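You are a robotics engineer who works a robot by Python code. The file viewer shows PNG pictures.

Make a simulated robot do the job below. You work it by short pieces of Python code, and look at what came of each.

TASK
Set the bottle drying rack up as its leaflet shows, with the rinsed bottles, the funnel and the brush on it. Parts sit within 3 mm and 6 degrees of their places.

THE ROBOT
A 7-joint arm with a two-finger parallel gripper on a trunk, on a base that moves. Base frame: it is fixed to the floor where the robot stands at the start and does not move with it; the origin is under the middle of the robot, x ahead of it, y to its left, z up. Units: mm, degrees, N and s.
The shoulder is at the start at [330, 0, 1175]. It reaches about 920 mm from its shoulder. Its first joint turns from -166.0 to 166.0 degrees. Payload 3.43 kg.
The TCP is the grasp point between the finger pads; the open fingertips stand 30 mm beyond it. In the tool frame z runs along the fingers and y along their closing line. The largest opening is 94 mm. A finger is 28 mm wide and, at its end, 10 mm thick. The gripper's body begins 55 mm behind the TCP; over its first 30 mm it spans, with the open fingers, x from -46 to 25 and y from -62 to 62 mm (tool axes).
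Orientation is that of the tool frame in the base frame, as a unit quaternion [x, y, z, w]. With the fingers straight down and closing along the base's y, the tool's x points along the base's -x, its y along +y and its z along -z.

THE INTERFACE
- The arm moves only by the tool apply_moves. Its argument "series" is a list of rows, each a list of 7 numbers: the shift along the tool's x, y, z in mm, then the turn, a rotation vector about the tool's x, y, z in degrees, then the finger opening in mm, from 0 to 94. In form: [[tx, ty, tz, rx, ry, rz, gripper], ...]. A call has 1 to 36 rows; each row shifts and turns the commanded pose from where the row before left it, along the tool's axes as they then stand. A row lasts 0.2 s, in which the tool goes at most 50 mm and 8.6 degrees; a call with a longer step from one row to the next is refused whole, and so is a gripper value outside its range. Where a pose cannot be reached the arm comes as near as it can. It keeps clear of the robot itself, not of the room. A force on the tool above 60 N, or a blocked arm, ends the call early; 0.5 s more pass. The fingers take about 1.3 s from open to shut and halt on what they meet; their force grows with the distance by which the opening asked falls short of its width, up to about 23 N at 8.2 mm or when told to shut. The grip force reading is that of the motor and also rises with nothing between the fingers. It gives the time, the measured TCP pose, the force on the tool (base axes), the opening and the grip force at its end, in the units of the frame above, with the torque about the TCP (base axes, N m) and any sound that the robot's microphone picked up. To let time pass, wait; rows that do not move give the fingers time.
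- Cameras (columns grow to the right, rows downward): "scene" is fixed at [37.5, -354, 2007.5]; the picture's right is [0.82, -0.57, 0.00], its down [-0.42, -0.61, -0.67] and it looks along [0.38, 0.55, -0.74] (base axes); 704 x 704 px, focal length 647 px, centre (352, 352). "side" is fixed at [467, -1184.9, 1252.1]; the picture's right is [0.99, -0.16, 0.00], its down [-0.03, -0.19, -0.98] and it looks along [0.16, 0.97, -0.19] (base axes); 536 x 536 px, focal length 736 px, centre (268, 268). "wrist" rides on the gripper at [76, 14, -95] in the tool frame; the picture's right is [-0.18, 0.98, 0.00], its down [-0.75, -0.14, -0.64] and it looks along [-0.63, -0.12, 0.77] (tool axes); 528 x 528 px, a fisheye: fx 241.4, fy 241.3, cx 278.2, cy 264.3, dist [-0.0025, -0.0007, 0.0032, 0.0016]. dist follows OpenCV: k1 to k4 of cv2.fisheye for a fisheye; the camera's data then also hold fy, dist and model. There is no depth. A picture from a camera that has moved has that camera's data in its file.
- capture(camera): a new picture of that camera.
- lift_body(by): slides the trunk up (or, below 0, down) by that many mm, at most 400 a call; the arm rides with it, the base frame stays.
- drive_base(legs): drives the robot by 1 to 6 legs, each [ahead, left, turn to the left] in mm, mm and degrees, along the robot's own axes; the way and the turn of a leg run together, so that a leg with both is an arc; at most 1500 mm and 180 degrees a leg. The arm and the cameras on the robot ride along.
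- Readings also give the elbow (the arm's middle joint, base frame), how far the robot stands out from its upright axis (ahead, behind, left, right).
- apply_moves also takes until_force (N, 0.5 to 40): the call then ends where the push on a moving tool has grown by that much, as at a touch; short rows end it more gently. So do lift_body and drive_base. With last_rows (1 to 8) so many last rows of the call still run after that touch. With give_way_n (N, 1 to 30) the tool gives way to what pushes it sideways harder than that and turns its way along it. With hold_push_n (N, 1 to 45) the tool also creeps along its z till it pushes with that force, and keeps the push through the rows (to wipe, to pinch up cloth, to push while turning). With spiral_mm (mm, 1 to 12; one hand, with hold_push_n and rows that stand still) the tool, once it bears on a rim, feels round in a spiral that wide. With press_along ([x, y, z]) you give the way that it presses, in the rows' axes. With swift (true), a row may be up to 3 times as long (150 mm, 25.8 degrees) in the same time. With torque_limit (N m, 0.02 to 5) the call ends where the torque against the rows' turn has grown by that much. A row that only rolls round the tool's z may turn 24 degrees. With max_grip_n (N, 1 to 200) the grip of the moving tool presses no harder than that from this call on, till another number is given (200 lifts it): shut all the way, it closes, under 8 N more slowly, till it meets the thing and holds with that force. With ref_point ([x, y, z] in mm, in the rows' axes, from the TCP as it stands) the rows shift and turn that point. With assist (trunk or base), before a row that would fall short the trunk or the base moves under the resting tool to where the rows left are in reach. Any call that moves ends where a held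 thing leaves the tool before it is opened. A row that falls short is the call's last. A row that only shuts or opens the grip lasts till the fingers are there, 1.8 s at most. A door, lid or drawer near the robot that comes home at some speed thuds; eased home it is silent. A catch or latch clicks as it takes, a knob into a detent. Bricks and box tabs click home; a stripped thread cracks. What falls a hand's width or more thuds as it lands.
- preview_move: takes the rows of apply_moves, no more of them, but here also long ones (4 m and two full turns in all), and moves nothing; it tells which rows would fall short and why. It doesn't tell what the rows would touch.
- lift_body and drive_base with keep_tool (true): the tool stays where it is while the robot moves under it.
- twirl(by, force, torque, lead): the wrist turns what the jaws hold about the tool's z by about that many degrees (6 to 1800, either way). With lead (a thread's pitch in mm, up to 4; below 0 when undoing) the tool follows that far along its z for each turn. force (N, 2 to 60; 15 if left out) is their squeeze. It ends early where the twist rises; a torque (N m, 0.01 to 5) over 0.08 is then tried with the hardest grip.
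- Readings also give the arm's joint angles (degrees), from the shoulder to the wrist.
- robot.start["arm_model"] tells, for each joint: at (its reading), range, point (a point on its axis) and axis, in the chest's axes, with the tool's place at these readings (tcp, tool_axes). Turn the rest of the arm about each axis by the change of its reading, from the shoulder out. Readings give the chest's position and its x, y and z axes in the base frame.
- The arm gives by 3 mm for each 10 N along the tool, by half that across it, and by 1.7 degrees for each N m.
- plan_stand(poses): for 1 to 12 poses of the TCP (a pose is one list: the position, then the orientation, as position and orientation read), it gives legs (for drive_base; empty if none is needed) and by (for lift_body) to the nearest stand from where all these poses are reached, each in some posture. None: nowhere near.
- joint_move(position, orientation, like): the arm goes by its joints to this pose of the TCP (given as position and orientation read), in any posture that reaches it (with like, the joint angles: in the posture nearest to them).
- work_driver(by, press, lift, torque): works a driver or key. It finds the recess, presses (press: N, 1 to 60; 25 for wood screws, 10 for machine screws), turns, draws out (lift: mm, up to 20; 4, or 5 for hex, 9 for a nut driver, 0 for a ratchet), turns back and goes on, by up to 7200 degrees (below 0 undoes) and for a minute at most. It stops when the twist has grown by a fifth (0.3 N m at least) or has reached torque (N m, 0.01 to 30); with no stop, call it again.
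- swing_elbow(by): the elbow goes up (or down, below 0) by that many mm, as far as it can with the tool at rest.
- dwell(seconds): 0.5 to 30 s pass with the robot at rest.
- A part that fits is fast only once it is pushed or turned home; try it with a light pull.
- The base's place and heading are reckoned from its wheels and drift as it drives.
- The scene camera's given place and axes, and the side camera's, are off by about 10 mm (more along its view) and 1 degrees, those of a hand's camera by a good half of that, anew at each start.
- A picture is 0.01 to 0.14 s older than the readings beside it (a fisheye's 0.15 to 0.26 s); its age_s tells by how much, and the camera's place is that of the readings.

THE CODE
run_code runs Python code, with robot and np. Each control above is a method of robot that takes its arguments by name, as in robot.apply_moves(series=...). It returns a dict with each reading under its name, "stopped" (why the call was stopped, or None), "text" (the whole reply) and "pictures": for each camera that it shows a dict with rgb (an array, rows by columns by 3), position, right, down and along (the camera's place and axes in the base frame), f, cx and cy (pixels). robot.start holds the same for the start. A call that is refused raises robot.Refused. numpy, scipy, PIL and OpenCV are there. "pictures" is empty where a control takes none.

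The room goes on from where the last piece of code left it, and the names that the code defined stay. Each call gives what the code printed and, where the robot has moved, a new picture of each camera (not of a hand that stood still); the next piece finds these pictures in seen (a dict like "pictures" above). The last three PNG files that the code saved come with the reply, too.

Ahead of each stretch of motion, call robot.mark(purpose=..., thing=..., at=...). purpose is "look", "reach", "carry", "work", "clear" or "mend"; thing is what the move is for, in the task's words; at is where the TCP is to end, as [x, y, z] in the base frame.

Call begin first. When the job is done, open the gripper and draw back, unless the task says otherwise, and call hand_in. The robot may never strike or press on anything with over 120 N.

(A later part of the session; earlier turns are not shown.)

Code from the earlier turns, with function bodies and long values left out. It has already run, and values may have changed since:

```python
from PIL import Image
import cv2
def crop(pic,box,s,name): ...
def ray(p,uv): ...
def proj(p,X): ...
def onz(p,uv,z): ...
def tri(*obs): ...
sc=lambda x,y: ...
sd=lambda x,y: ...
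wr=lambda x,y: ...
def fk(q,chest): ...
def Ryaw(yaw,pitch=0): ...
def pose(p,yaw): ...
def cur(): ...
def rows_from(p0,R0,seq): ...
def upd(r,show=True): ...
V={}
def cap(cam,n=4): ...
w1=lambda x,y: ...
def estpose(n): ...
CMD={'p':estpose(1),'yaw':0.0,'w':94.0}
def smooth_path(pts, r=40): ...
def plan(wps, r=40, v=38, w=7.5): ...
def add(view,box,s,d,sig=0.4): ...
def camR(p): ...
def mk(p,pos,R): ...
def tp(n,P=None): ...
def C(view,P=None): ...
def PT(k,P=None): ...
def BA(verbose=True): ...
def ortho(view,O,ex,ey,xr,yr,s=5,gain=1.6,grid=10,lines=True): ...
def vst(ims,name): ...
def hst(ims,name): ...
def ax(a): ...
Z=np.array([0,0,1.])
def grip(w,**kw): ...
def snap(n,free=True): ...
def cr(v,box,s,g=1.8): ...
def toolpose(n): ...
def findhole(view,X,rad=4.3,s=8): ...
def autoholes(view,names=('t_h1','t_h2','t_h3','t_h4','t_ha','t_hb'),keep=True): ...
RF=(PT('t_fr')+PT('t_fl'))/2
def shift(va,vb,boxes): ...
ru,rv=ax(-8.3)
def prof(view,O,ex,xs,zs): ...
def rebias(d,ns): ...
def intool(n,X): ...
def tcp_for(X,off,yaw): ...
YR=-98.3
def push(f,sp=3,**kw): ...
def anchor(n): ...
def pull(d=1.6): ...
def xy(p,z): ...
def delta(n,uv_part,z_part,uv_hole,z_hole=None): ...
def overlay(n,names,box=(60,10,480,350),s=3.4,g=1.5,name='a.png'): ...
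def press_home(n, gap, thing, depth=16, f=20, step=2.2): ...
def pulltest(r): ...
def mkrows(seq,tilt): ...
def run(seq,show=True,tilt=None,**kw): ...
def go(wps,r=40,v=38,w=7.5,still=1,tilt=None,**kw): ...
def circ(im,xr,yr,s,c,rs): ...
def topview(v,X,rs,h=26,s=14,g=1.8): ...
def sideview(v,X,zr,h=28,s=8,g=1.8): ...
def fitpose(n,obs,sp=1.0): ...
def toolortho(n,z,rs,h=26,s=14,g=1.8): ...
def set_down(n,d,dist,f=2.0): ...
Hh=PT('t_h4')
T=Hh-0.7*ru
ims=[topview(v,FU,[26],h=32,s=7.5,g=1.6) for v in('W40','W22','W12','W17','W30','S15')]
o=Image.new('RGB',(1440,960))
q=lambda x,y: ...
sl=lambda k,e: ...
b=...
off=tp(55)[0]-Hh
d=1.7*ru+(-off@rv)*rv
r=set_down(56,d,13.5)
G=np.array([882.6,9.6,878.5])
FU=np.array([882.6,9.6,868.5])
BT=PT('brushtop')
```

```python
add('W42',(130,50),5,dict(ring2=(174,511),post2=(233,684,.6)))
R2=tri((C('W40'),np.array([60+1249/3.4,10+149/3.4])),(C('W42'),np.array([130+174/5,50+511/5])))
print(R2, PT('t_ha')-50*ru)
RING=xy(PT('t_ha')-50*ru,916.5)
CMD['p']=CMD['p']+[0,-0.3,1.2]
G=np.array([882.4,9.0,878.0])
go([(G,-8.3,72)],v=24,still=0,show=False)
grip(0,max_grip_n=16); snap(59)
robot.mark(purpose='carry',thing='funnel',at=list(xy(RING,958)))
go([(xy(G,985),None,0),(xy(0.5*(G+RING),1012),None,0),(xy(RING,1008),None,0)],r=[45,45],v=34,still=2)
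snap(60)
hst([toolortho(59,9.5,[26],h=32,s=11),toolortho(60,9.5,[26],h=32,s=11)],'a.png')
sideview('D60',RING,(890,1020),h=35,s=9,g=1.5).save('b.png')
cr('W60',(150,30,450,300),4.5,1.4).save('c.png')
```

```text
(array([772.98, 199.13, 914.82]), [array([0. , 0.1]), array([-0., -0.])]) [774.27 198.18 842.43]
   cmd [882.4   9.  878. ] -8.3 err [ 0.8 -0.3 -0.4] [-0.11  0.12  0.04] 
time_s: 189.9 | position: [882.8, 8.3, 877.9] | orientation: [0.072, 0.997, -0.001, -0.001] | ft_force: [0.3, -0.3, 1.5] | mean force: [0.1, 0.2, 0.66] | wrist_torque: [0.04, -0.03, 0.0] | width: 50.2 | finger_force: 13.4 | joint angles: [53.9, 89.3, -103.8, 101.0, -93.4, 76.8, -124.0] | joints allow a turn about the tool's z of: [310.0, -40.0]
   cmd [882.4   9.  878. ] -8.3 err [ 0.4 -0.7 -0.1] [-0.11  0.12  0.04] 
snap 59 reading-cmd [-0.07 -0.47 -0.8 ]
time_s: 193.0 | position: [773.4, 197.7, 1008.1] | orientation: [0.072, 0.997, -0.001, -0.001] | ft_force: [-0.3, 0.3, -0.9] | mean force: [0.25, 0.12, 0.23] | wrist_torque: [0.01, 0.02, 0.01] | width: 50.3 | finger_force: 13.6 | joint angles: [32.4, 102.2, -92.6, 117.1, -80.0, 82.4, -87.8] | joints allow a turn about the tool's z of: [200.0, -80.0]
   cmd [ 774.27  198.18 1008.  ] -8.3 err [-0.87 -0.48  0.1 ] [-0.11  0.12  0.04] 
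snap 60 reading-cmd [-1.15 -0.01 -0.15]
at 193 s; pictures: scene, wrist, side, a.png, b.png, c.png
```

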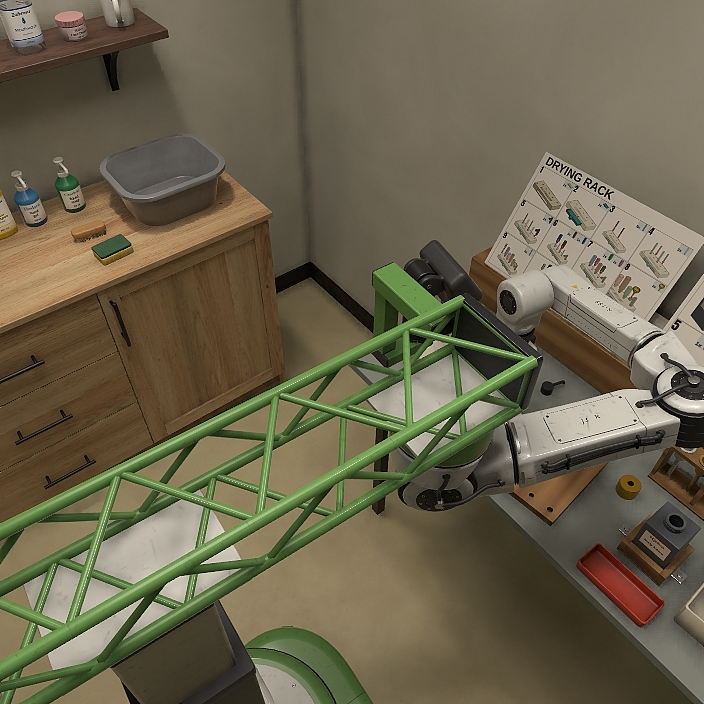

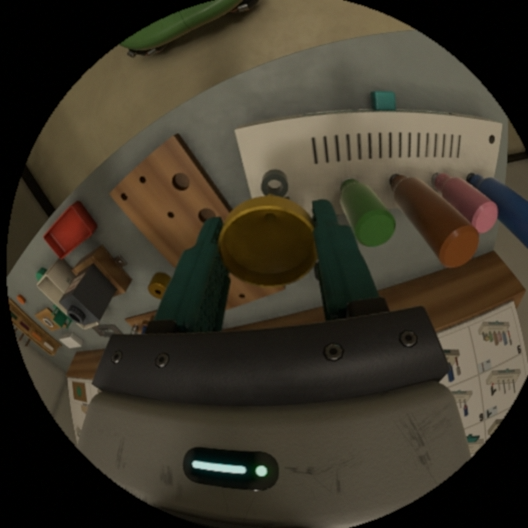

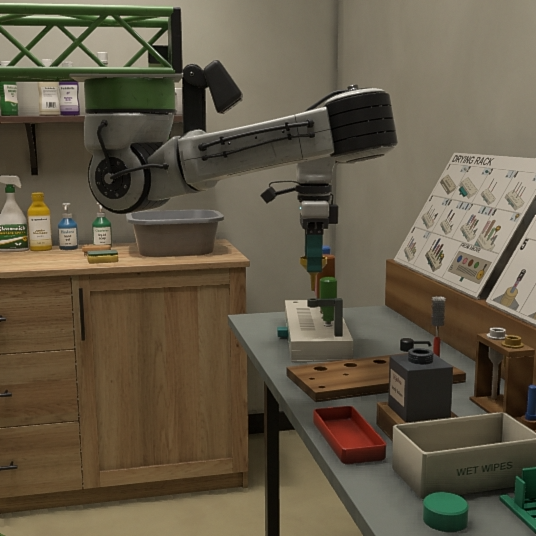

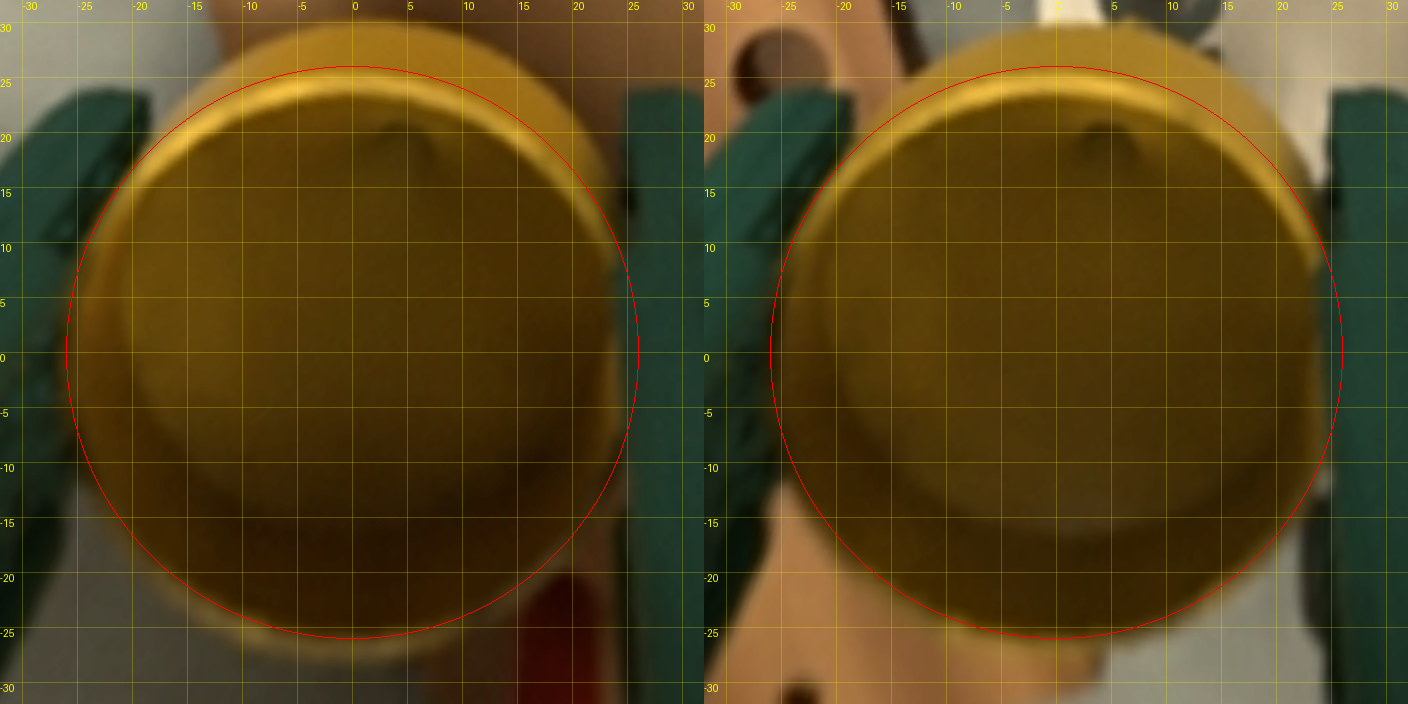

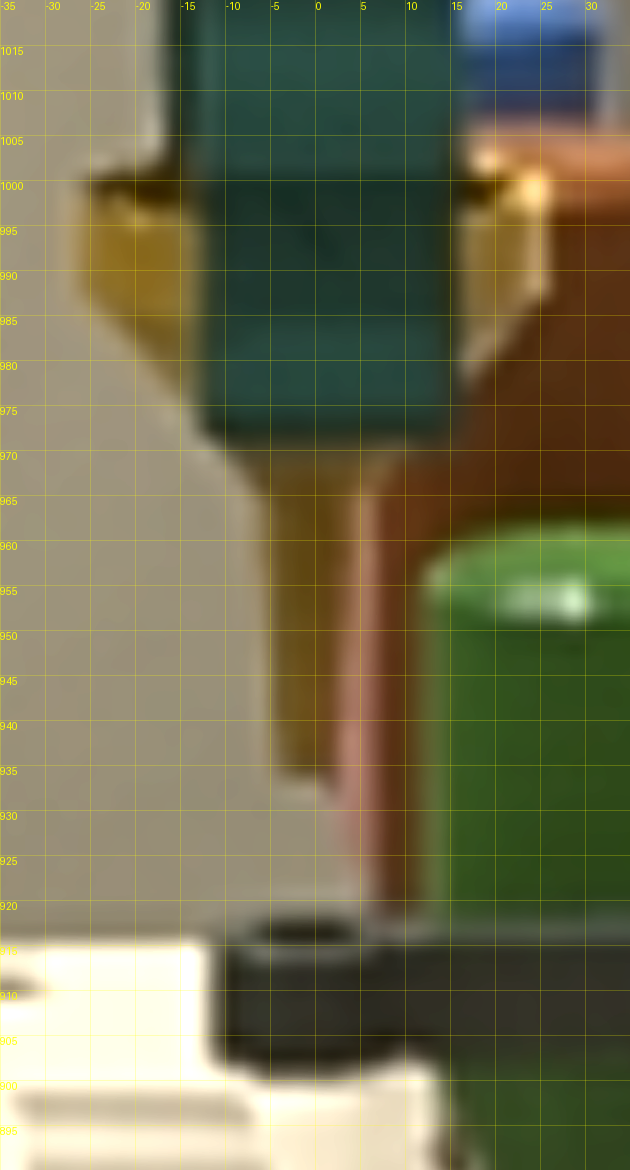

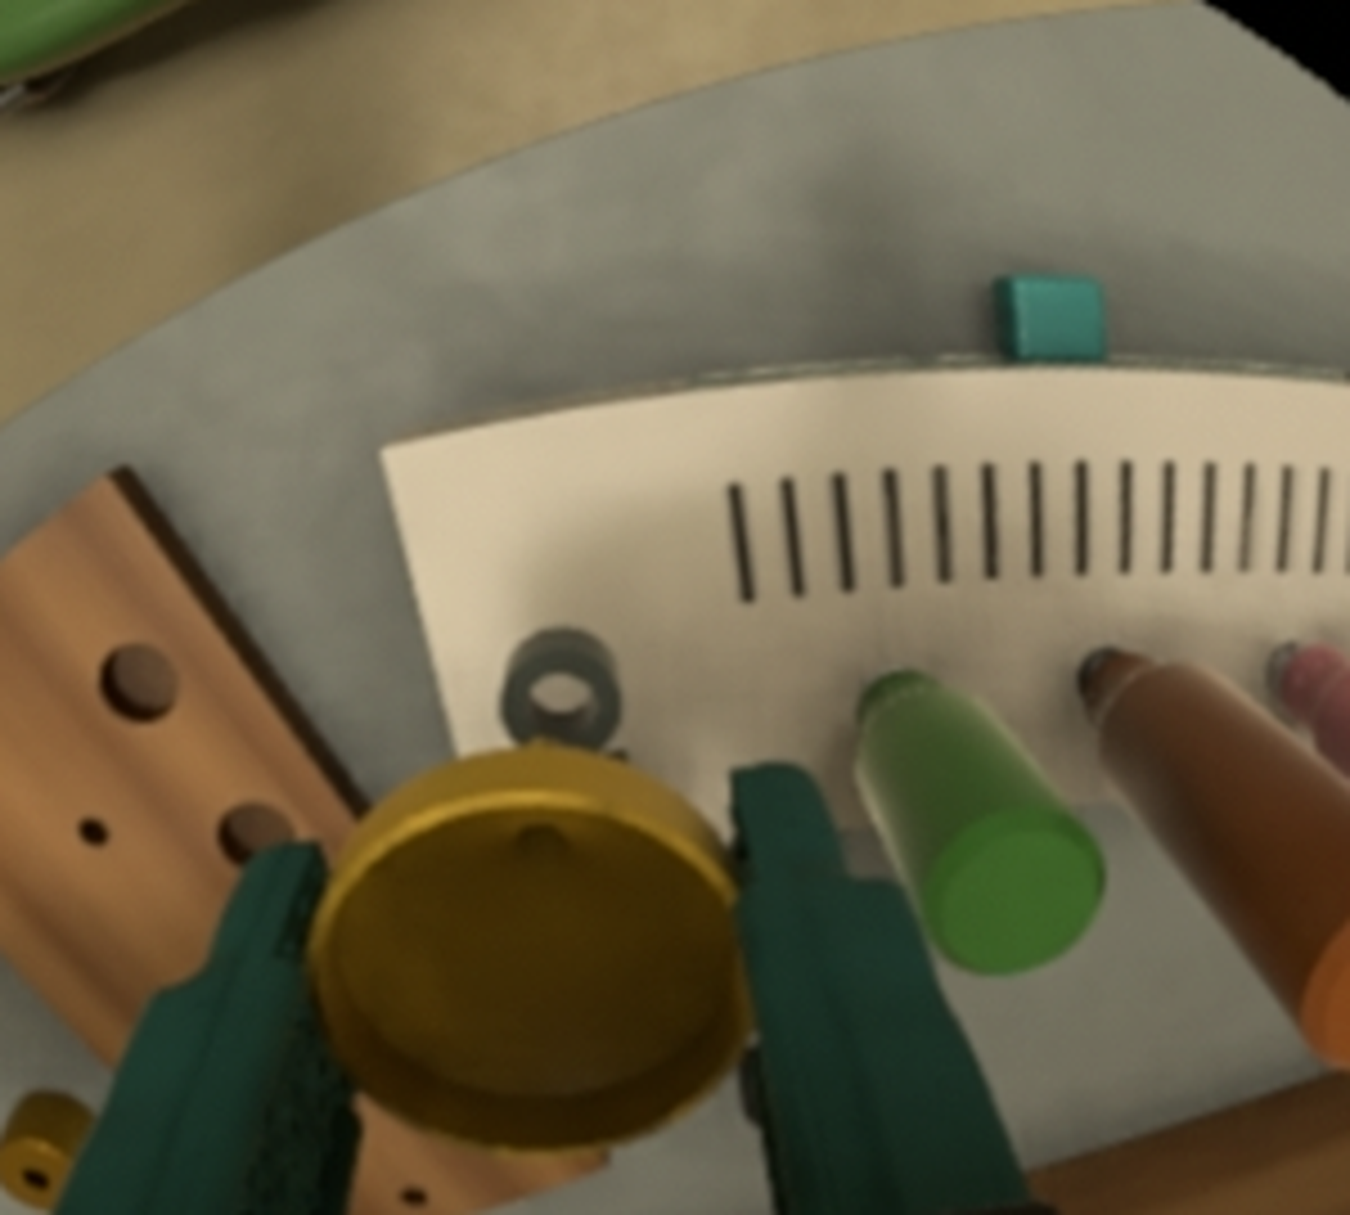

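```python
q=lambda x,y:(150+x/4.5,30+y/4.5)
b=fitpose(60,[('t_fr',q(380,450)),('t_s1a',q(735,483)),('t_s1b',q(748,602)),('t_hb',(492,139.7))])
d1=delta(60,q(540,757),934,q(560.5,701),916.5); d2=delta(60,q(541,846),966,q(560.5,701),916.5)
print(d1@rv,d2@rv, 'green off',onz(C('W60'),q(1018,902),941)-PT('t_h4'))
d=0.5*(d1@rv+d2@rv)*rv
assert np.linalg.norm(d)<4
go([(CMD['p']+d+[0,0,-9],None,0),(CMD['p']+d+[0,0,-13],None,0)],r=3,v=12,still=0,show=False)
r=set_down(61,np.zeros(3),37,f=2.5)
sideview('D61',RING,(870,1000),h=35,s=9,g=1.5).save('b.png')
hst([toolortho(60,9.5,[26],h=32,s=11),toolortho(61,9.5,[26],h=32,s=11)],'a.png')
```

```text
res px [ 0.2  -0.27 -0.39  0.5  -0.    0.12  0.16 -0.33] bias [-0.23 -1.14 -0.1 ]
part [774.15 195.45 934.  ] hole [772.25 199.27 916.5 ] d [-1.9   3.82  0.  ]
part [773.51 197.04 966.  ] hole [772.25 199.27 916.5 ] d [-1.26  2.23  0.  ]
-3.5057170458636033 -2.0203297674243657 green off [-0.44 -0.11 98.57]
   cmd [774.67 200.92 995.  ] -8.3 err [-0.17 -1.12  0.7 ] [-0.11  0.12  0.04] 
time_s: 197.2 | position: [774.2, 201.0, 960.2] | orientation: [0.072, 0.997, -0.002, -0.001] | ft_force: [-0.8, -0.3, 1.0] | wrist_torque: [0.01, 0.03, 0.01] | width: 50.3 | finger_force: 13.6 | joint angles: [30.7, 98.4, -97.9, 116.7, -85.7, 79.5, -86.5] | joints allow a turn about the tool's z of: [260.0, -80.0] | stopped in row 13: the force on the tool changed by as much as was asked; the commanded pose now lies on the row's line, as far along as the tool got
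   cmd [774.67 200.92 950.  ] -8.3 err [-0.47  0.08 10.2 ] [-0.22  0.13  0.04] stopped in row 13: the force on the tool changed by as much as was asked; the commanded pose now lies on the row's line, as far along as the tool got
snap 61 reading-cmd [-0.65  0.66  9.57]
went down 35.817418569692904
at 197 s; pictures: scene, wrist, side, b.png, a.png
```

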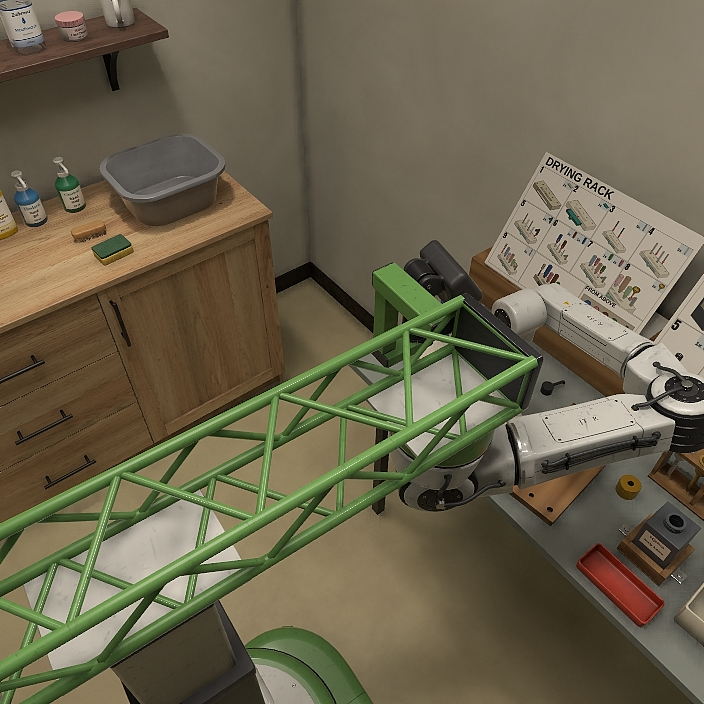

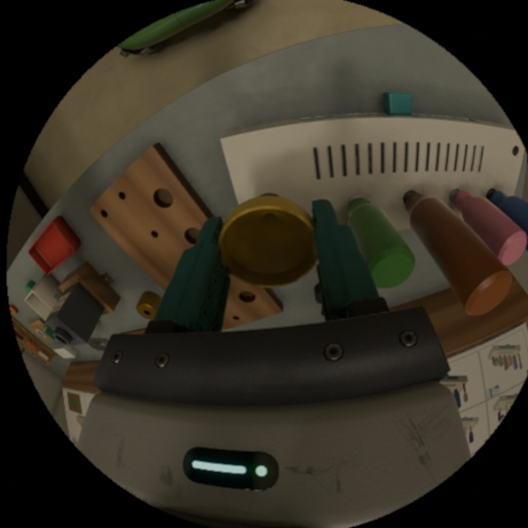

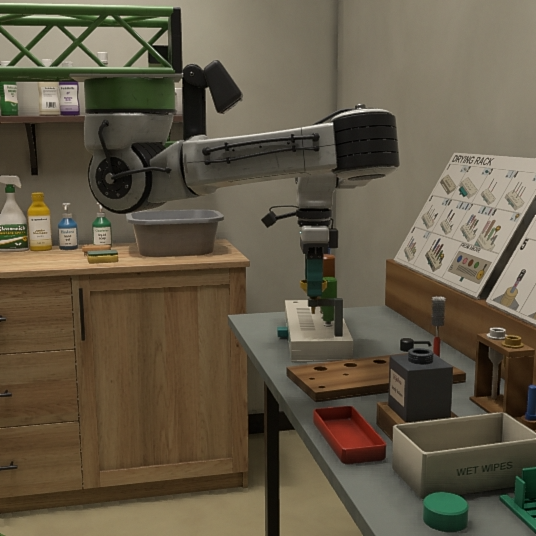

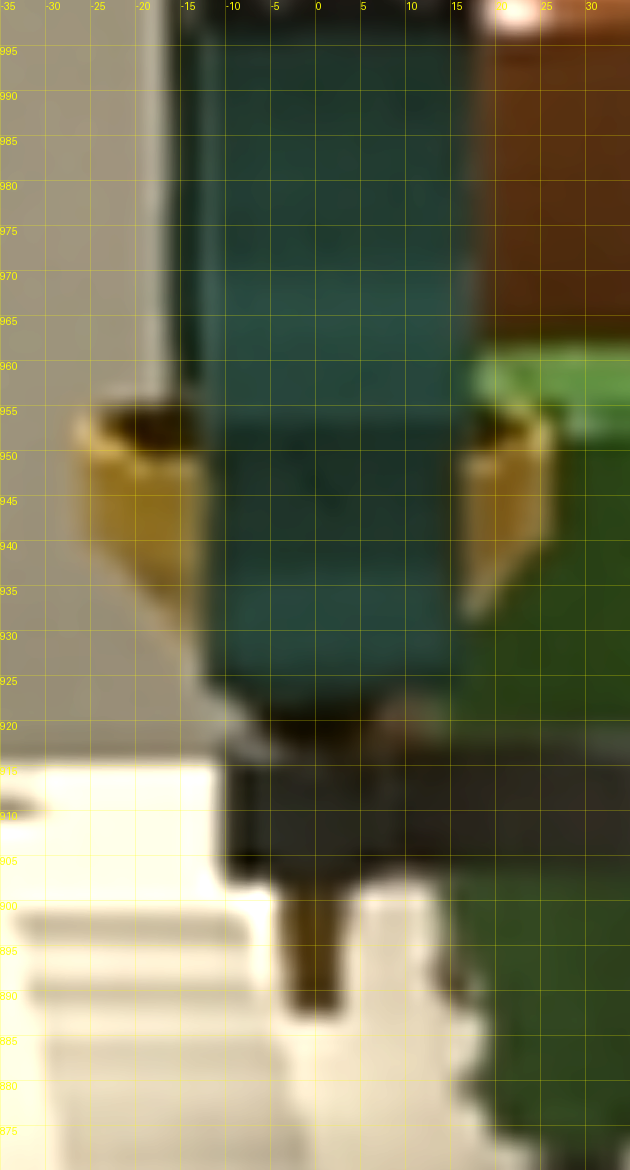

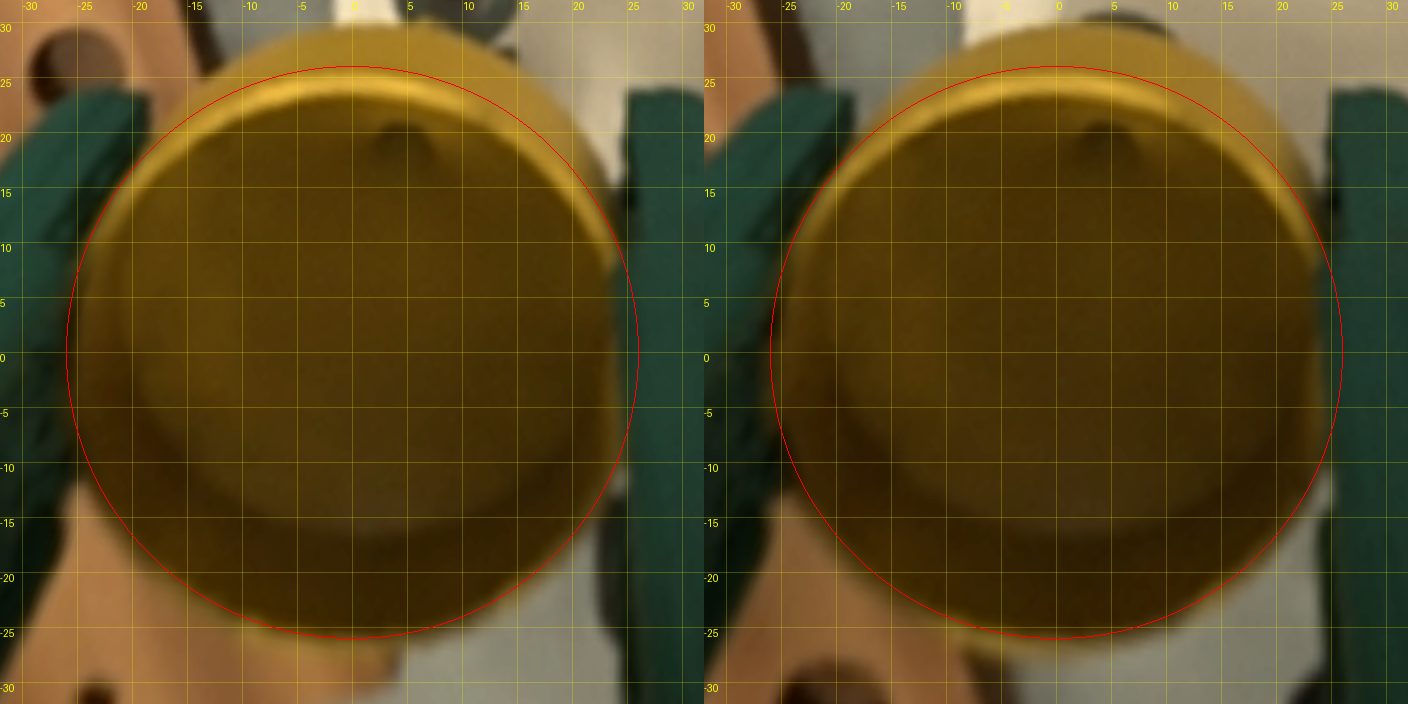

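```python
robot.mark(purpose='clear',thing='funnel',at=list(xy(CMD['p'],1010)))
grip(68); snap(62,False)
hst([sideview(v,RING,(880,965),h=30,s=6,g=1.6) for v in('D58','D60','D61','D62')],'b.png')
cr('W62',(200,100,528,300),4.4,1.4).save('c.png')
hst([toolortho(61,9.5,[26],h=32,s=11),toolortho(62,9.5,[26],h=32,s=11)],'a.png')
autoholes('W62',('t_hb',),keep=False)
```

```text
time_s: 198.2 | position: [776.0, 198.8, 958.7] | orientation: [0.072, 0.997, -0.002, -0.002] | ft_force: [0.1, 0.8, -0.3] | mean force: [-0.43, -0.03, 0.59] | wrist_torque: [-0.03, -0.01, -0.01] | width: 68.2 | finger_force: 0.1 | joint angles: [30.7, 98.4, -97.9, 116.6, -85.7, 79.5, -86.7] | joints allow a turn about the tool's z of: [260.0, -80.0]
   cmd [774.67 200.92 959.88] -8.3 err [ 1.33 -2.12 -1.18] [-0.21  0.25  0.04] 
snap 62 reading-cmd [ 0.75 -1.03 -1.19]
W62 t_hb [-0.89 -2.87  0.  ] dia 12.1
at 198 s; pictures: scene, wrist, side, b.png, c.png, a.png
```

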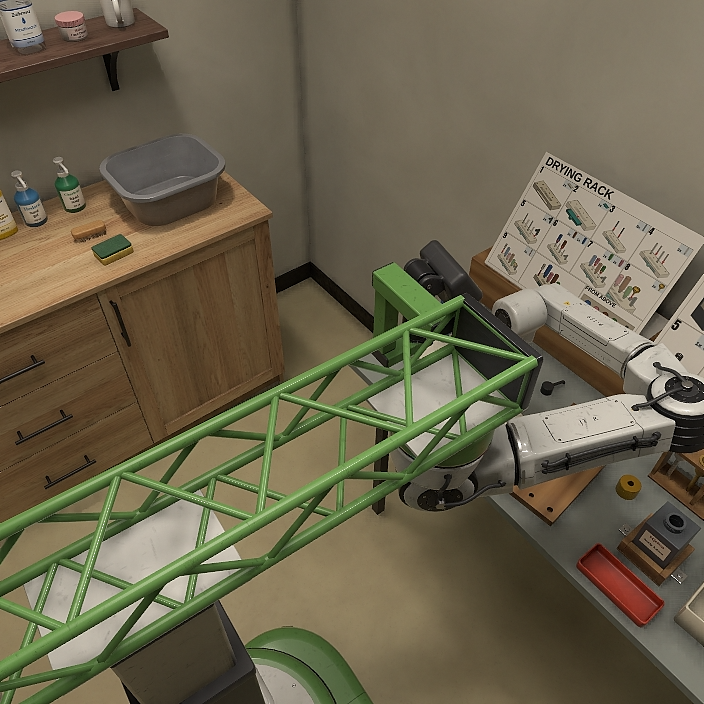

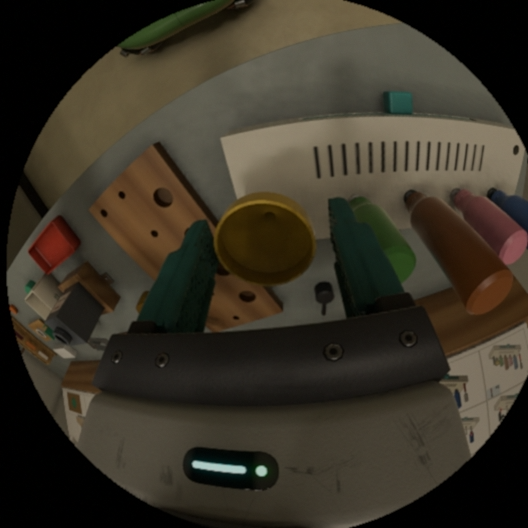

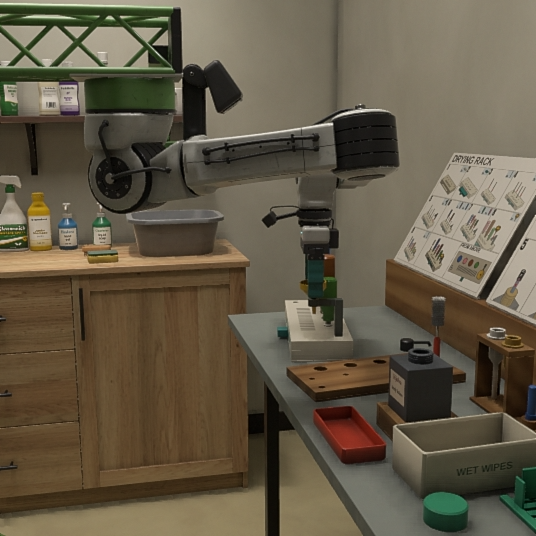

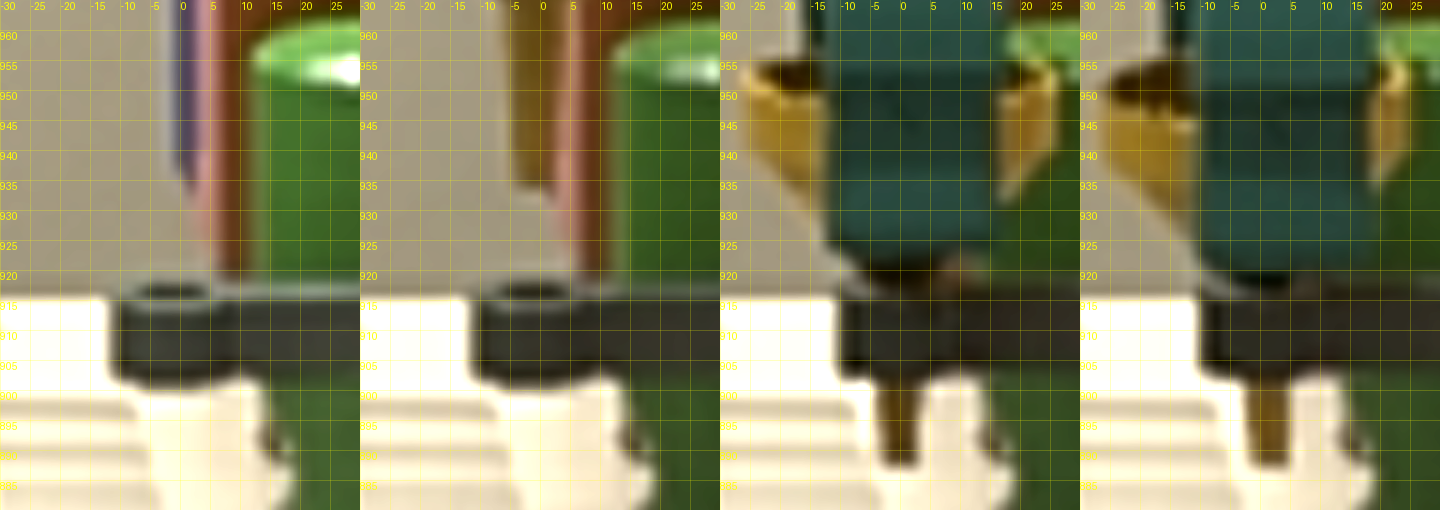

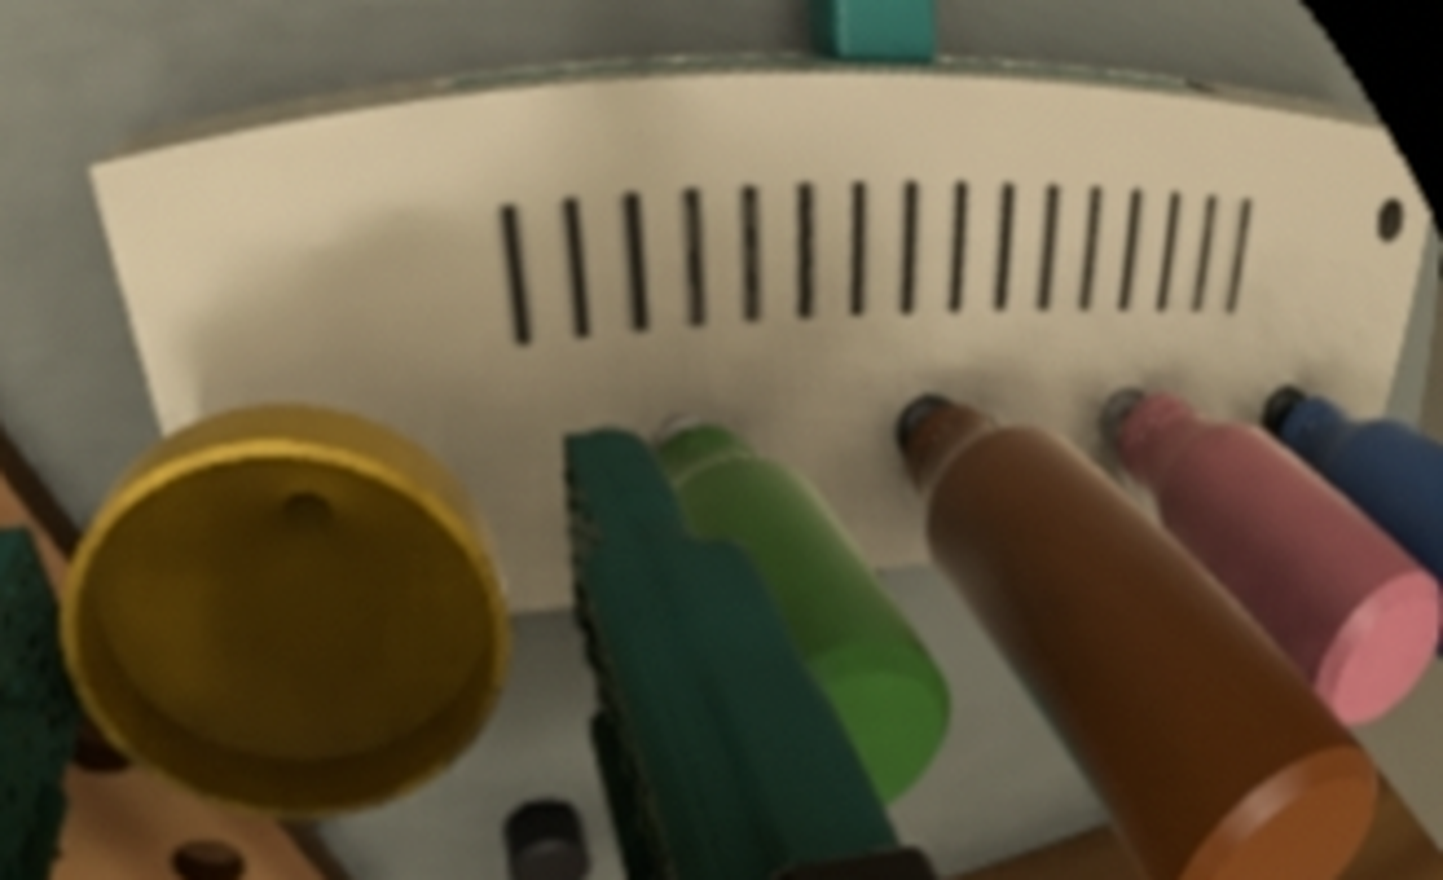

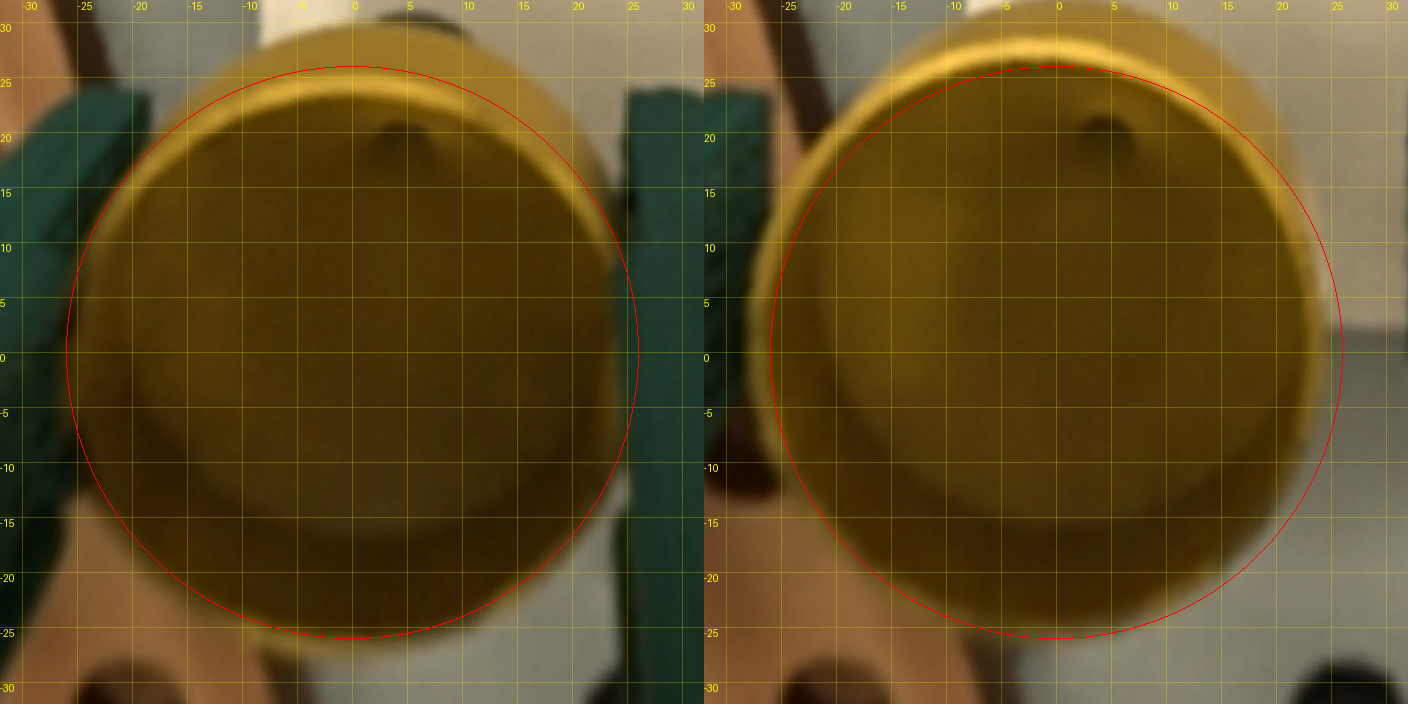

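```python
hst([ortho(v,xy(PT('t_ha'),0),ru,Z,(-80,15),(830,965),7.5,1.4,grid=5) for v in('D60','D62')],'a.png')
q=lambda x,y:(200+x/4.4,100+y/4.4)
b=fitpose(62,[('t_fr',q(88,168)),('t_s1a',q(508,204)),('t_s1b',q(524,345)),('t_hb',q(1390,220)),('t_s16a',q(1247,199)),('t_s16b',q(1231,312))])
vst([ortho('W62',RF+[0,0,820],rv,ru,(-115,115),(-30,15),6,1.5,grid=5),topview('W62',xy(RING,951),[26],h=32,s=12)],'b.png')
hst([cr(v,(295,270,355,345),11,1.4) for v in('D60','D62')],'c.png')
```

```text
res px [ 0.22 -0.37 -0.16  0.56 -0.14 -0.16  0.31 -0.07  0.2  -0.12 -0.14  0.2 ] bias [ 1.37 -0.44 -0.51]
at 198 s; pictures: a.png, b.png, c.png
```

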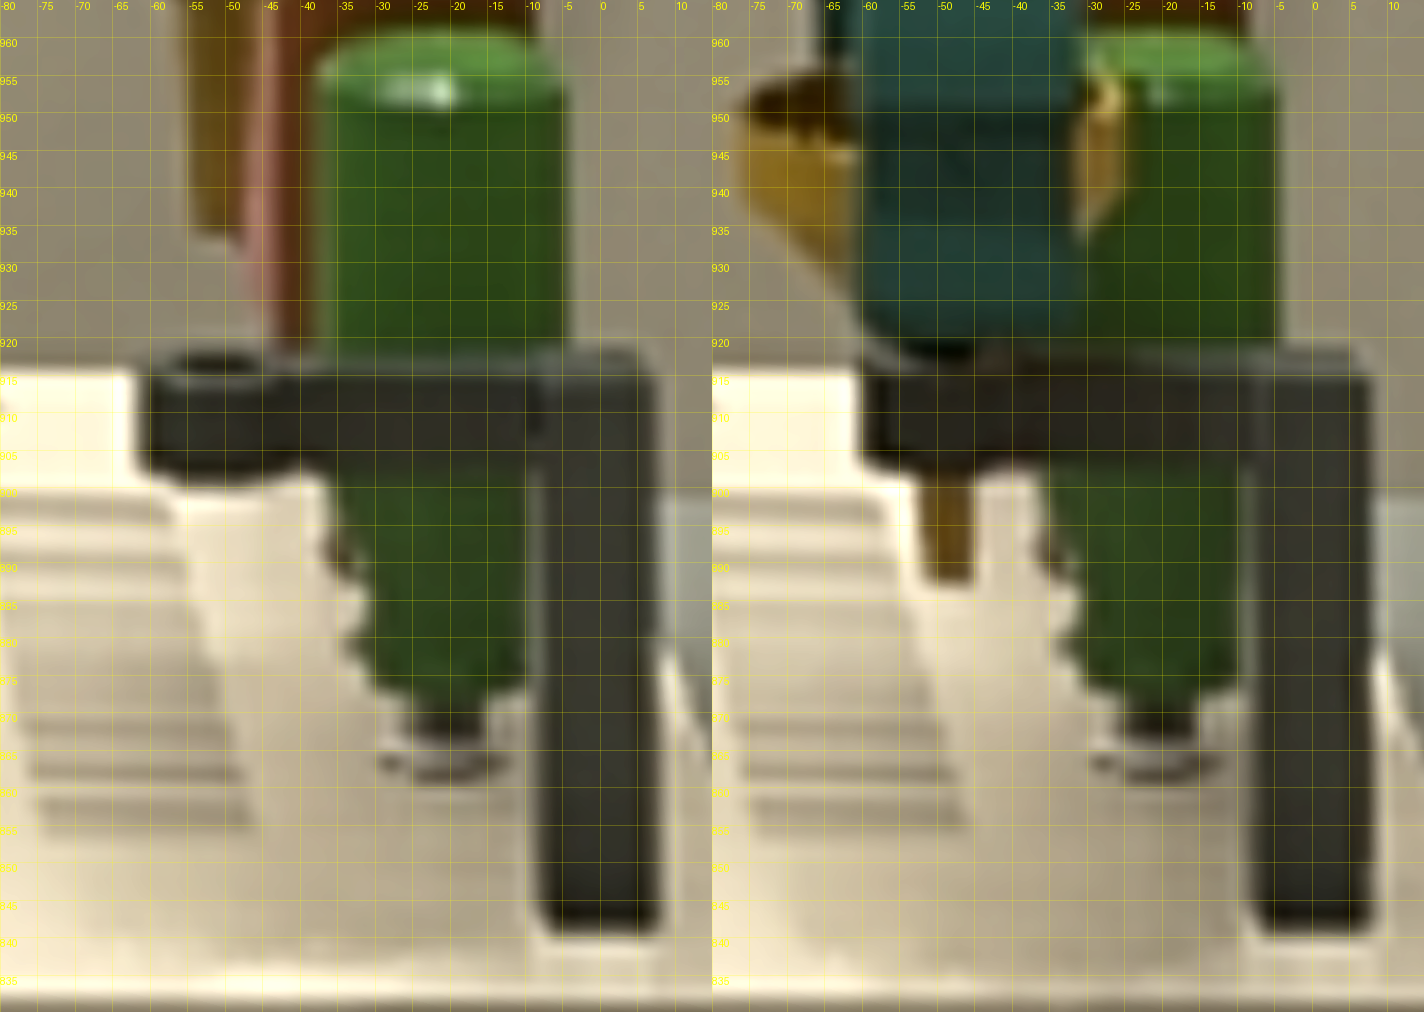

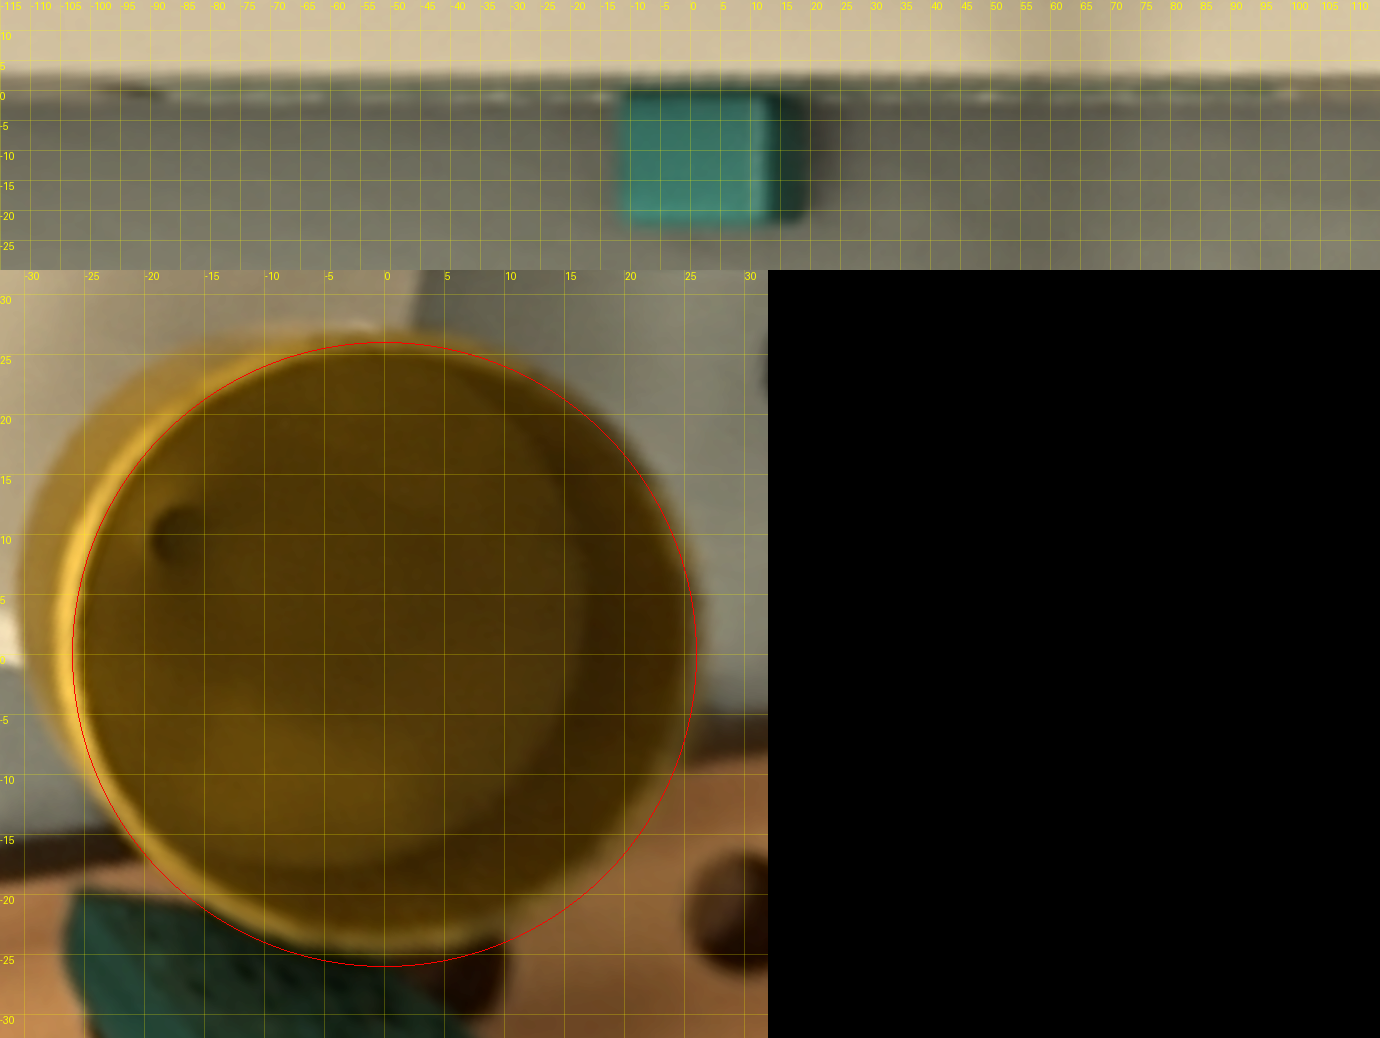

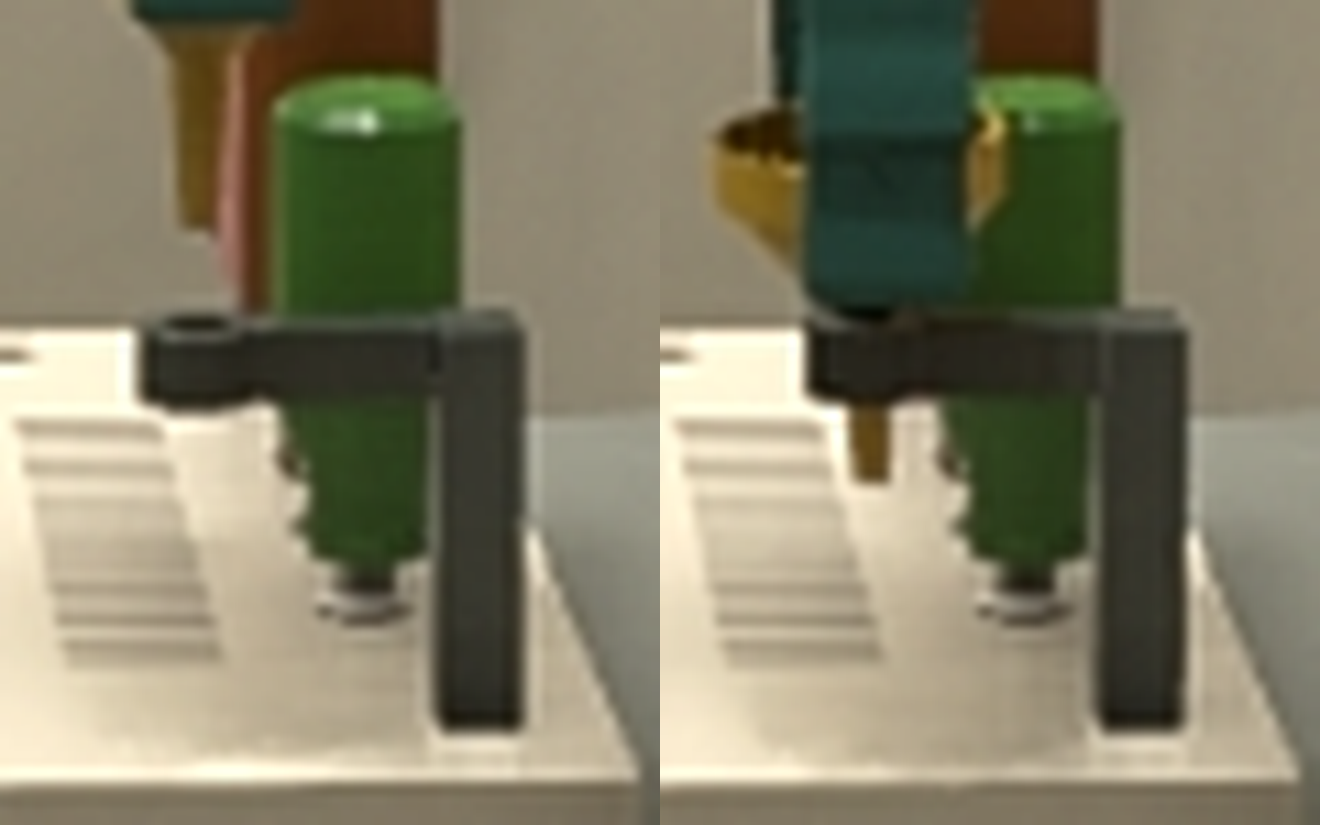

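```python
T=CMD['p']+2.3*rv-0.5*ru
robot.mark(purpose='mend',thing='funnel',at=list(T))
grip(0,show=False); snap(63,False)
r=run([(CMD['p']+(T-CMD['p'])*k,-8.3,0) for k in(0.5,1,1,1)]); snap(64,False)
def track(n,ref,obs,half=9):
    a=V['W%d'%ref]['rgb'].astype(np.float32).mean(2);b=V['W%d'%n]['rgb'].astype(np.float32).mean(2); out=[]
    for k,uv in obs:
        u,v=int(uv[0]),int(uv[1]); A=a[v-half:v+half,u-half:u+half].copy();B=b[v-half:v+half,u-half:u+half].copy()
        try: out.append((k,np.array(uv)+cv2.findTransformECC(A,B,np.eye(2,3,dtype=np.float32),cv2.MOTION_TRANSLATION)[1][:,2]))
        except Exception: pass
    return out
O62=[('t_fr',q(88,168)),('t_s1a',q(508,204)),('t_s1b',q(524,345)),('t_hb',q(1390,220)),('t_s16a',q(1247,199)),('t_s16b',q(1231,312))]
for n in(61,62,63,64):
    fitpose(n,track(n,62,O62)); o=tp(n)[0]-RING; print(n,'ahead',o@ru,'right',o@rv)
hst([toolortho(63,9.5,[26],h=34,s=10),toolortho(64,9.5,[26],h=34,s=10)],'a.png')
hst([sideview(v,RING,(880,965),h=30,s=6,g=1.6) for v in('D60','D62','D63','D64')],'b.png')
```

```text
cmd [774.67 200.92 959.88] -8.3 err [ 0.43 -2.02  0.82] [-0.1   0.24  0.04] 
snap 63 reading-cmd [ 0.31 -0.99  0.69]
time_s: 200.3 | position: [773.9, 197.5, 959.7] | orientation: [0.072, 0.997, 0.0, -0.001] | ft_force: [-0.4, -0.3, 0.5] | mean force: [-0.25, 0.83, 0.3] | wrist_torque: [0.02, 0.01, 0.0] | width: 50.3 | finger_force: 15.5 | joint angles: [31.3, 98.5, -97.8, 117.1, -85.7, 79.4, -86.8] | joints allow a turn about the tool's z of: [260.0, -80.0]
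   cmd [773.85 198.72 959.88] -8.3 err [ 0.05 -1.22 -0.18] [0.01 0.11 0.04] 
snap 64 reading-cmd [ 0.54 -0.24  0.09]
res px [ 0.35 -0.3  -0.25  0.1  -0.13  0.65  0.2   0.1   0.22 -0.69 -0.24  0.2 ] bias [1.1  2.49 0.  ]
61 ahead 0.23130500868905252 right -3.08366146040604
res px [ 0.22 -0.37 -0.16  0.56 -0.14 -0.16  0.31 -0.07  0.2  -0.12 -0.14  0.2 ] bias [ 2.2   1.76 -0.51]
62 ahead 1.4227343008148443 right -2.5259321315472394
res px [ 0.57 -0.51 -0.31  0.03 -0.2   0.68  0.19 -0.28  0.42 -0.7  -0.49  0.8 ] bias [2.07 1.45 0.66]
63 ahead 1.3422459638832356 right -2.2021308512993105
res px [ 0.46 -0.26 -0.3  -0.26 -0.16  0.57  0.2  -0.29  0.56 -1.24 -0.61  1.54] bias [ 1.03 -0.47  0.73]
64 ahead 0.5906000485875696 right -0.1446370633831386
at 200 s; pictures: scene, wrist, side, a.png, b.png
```

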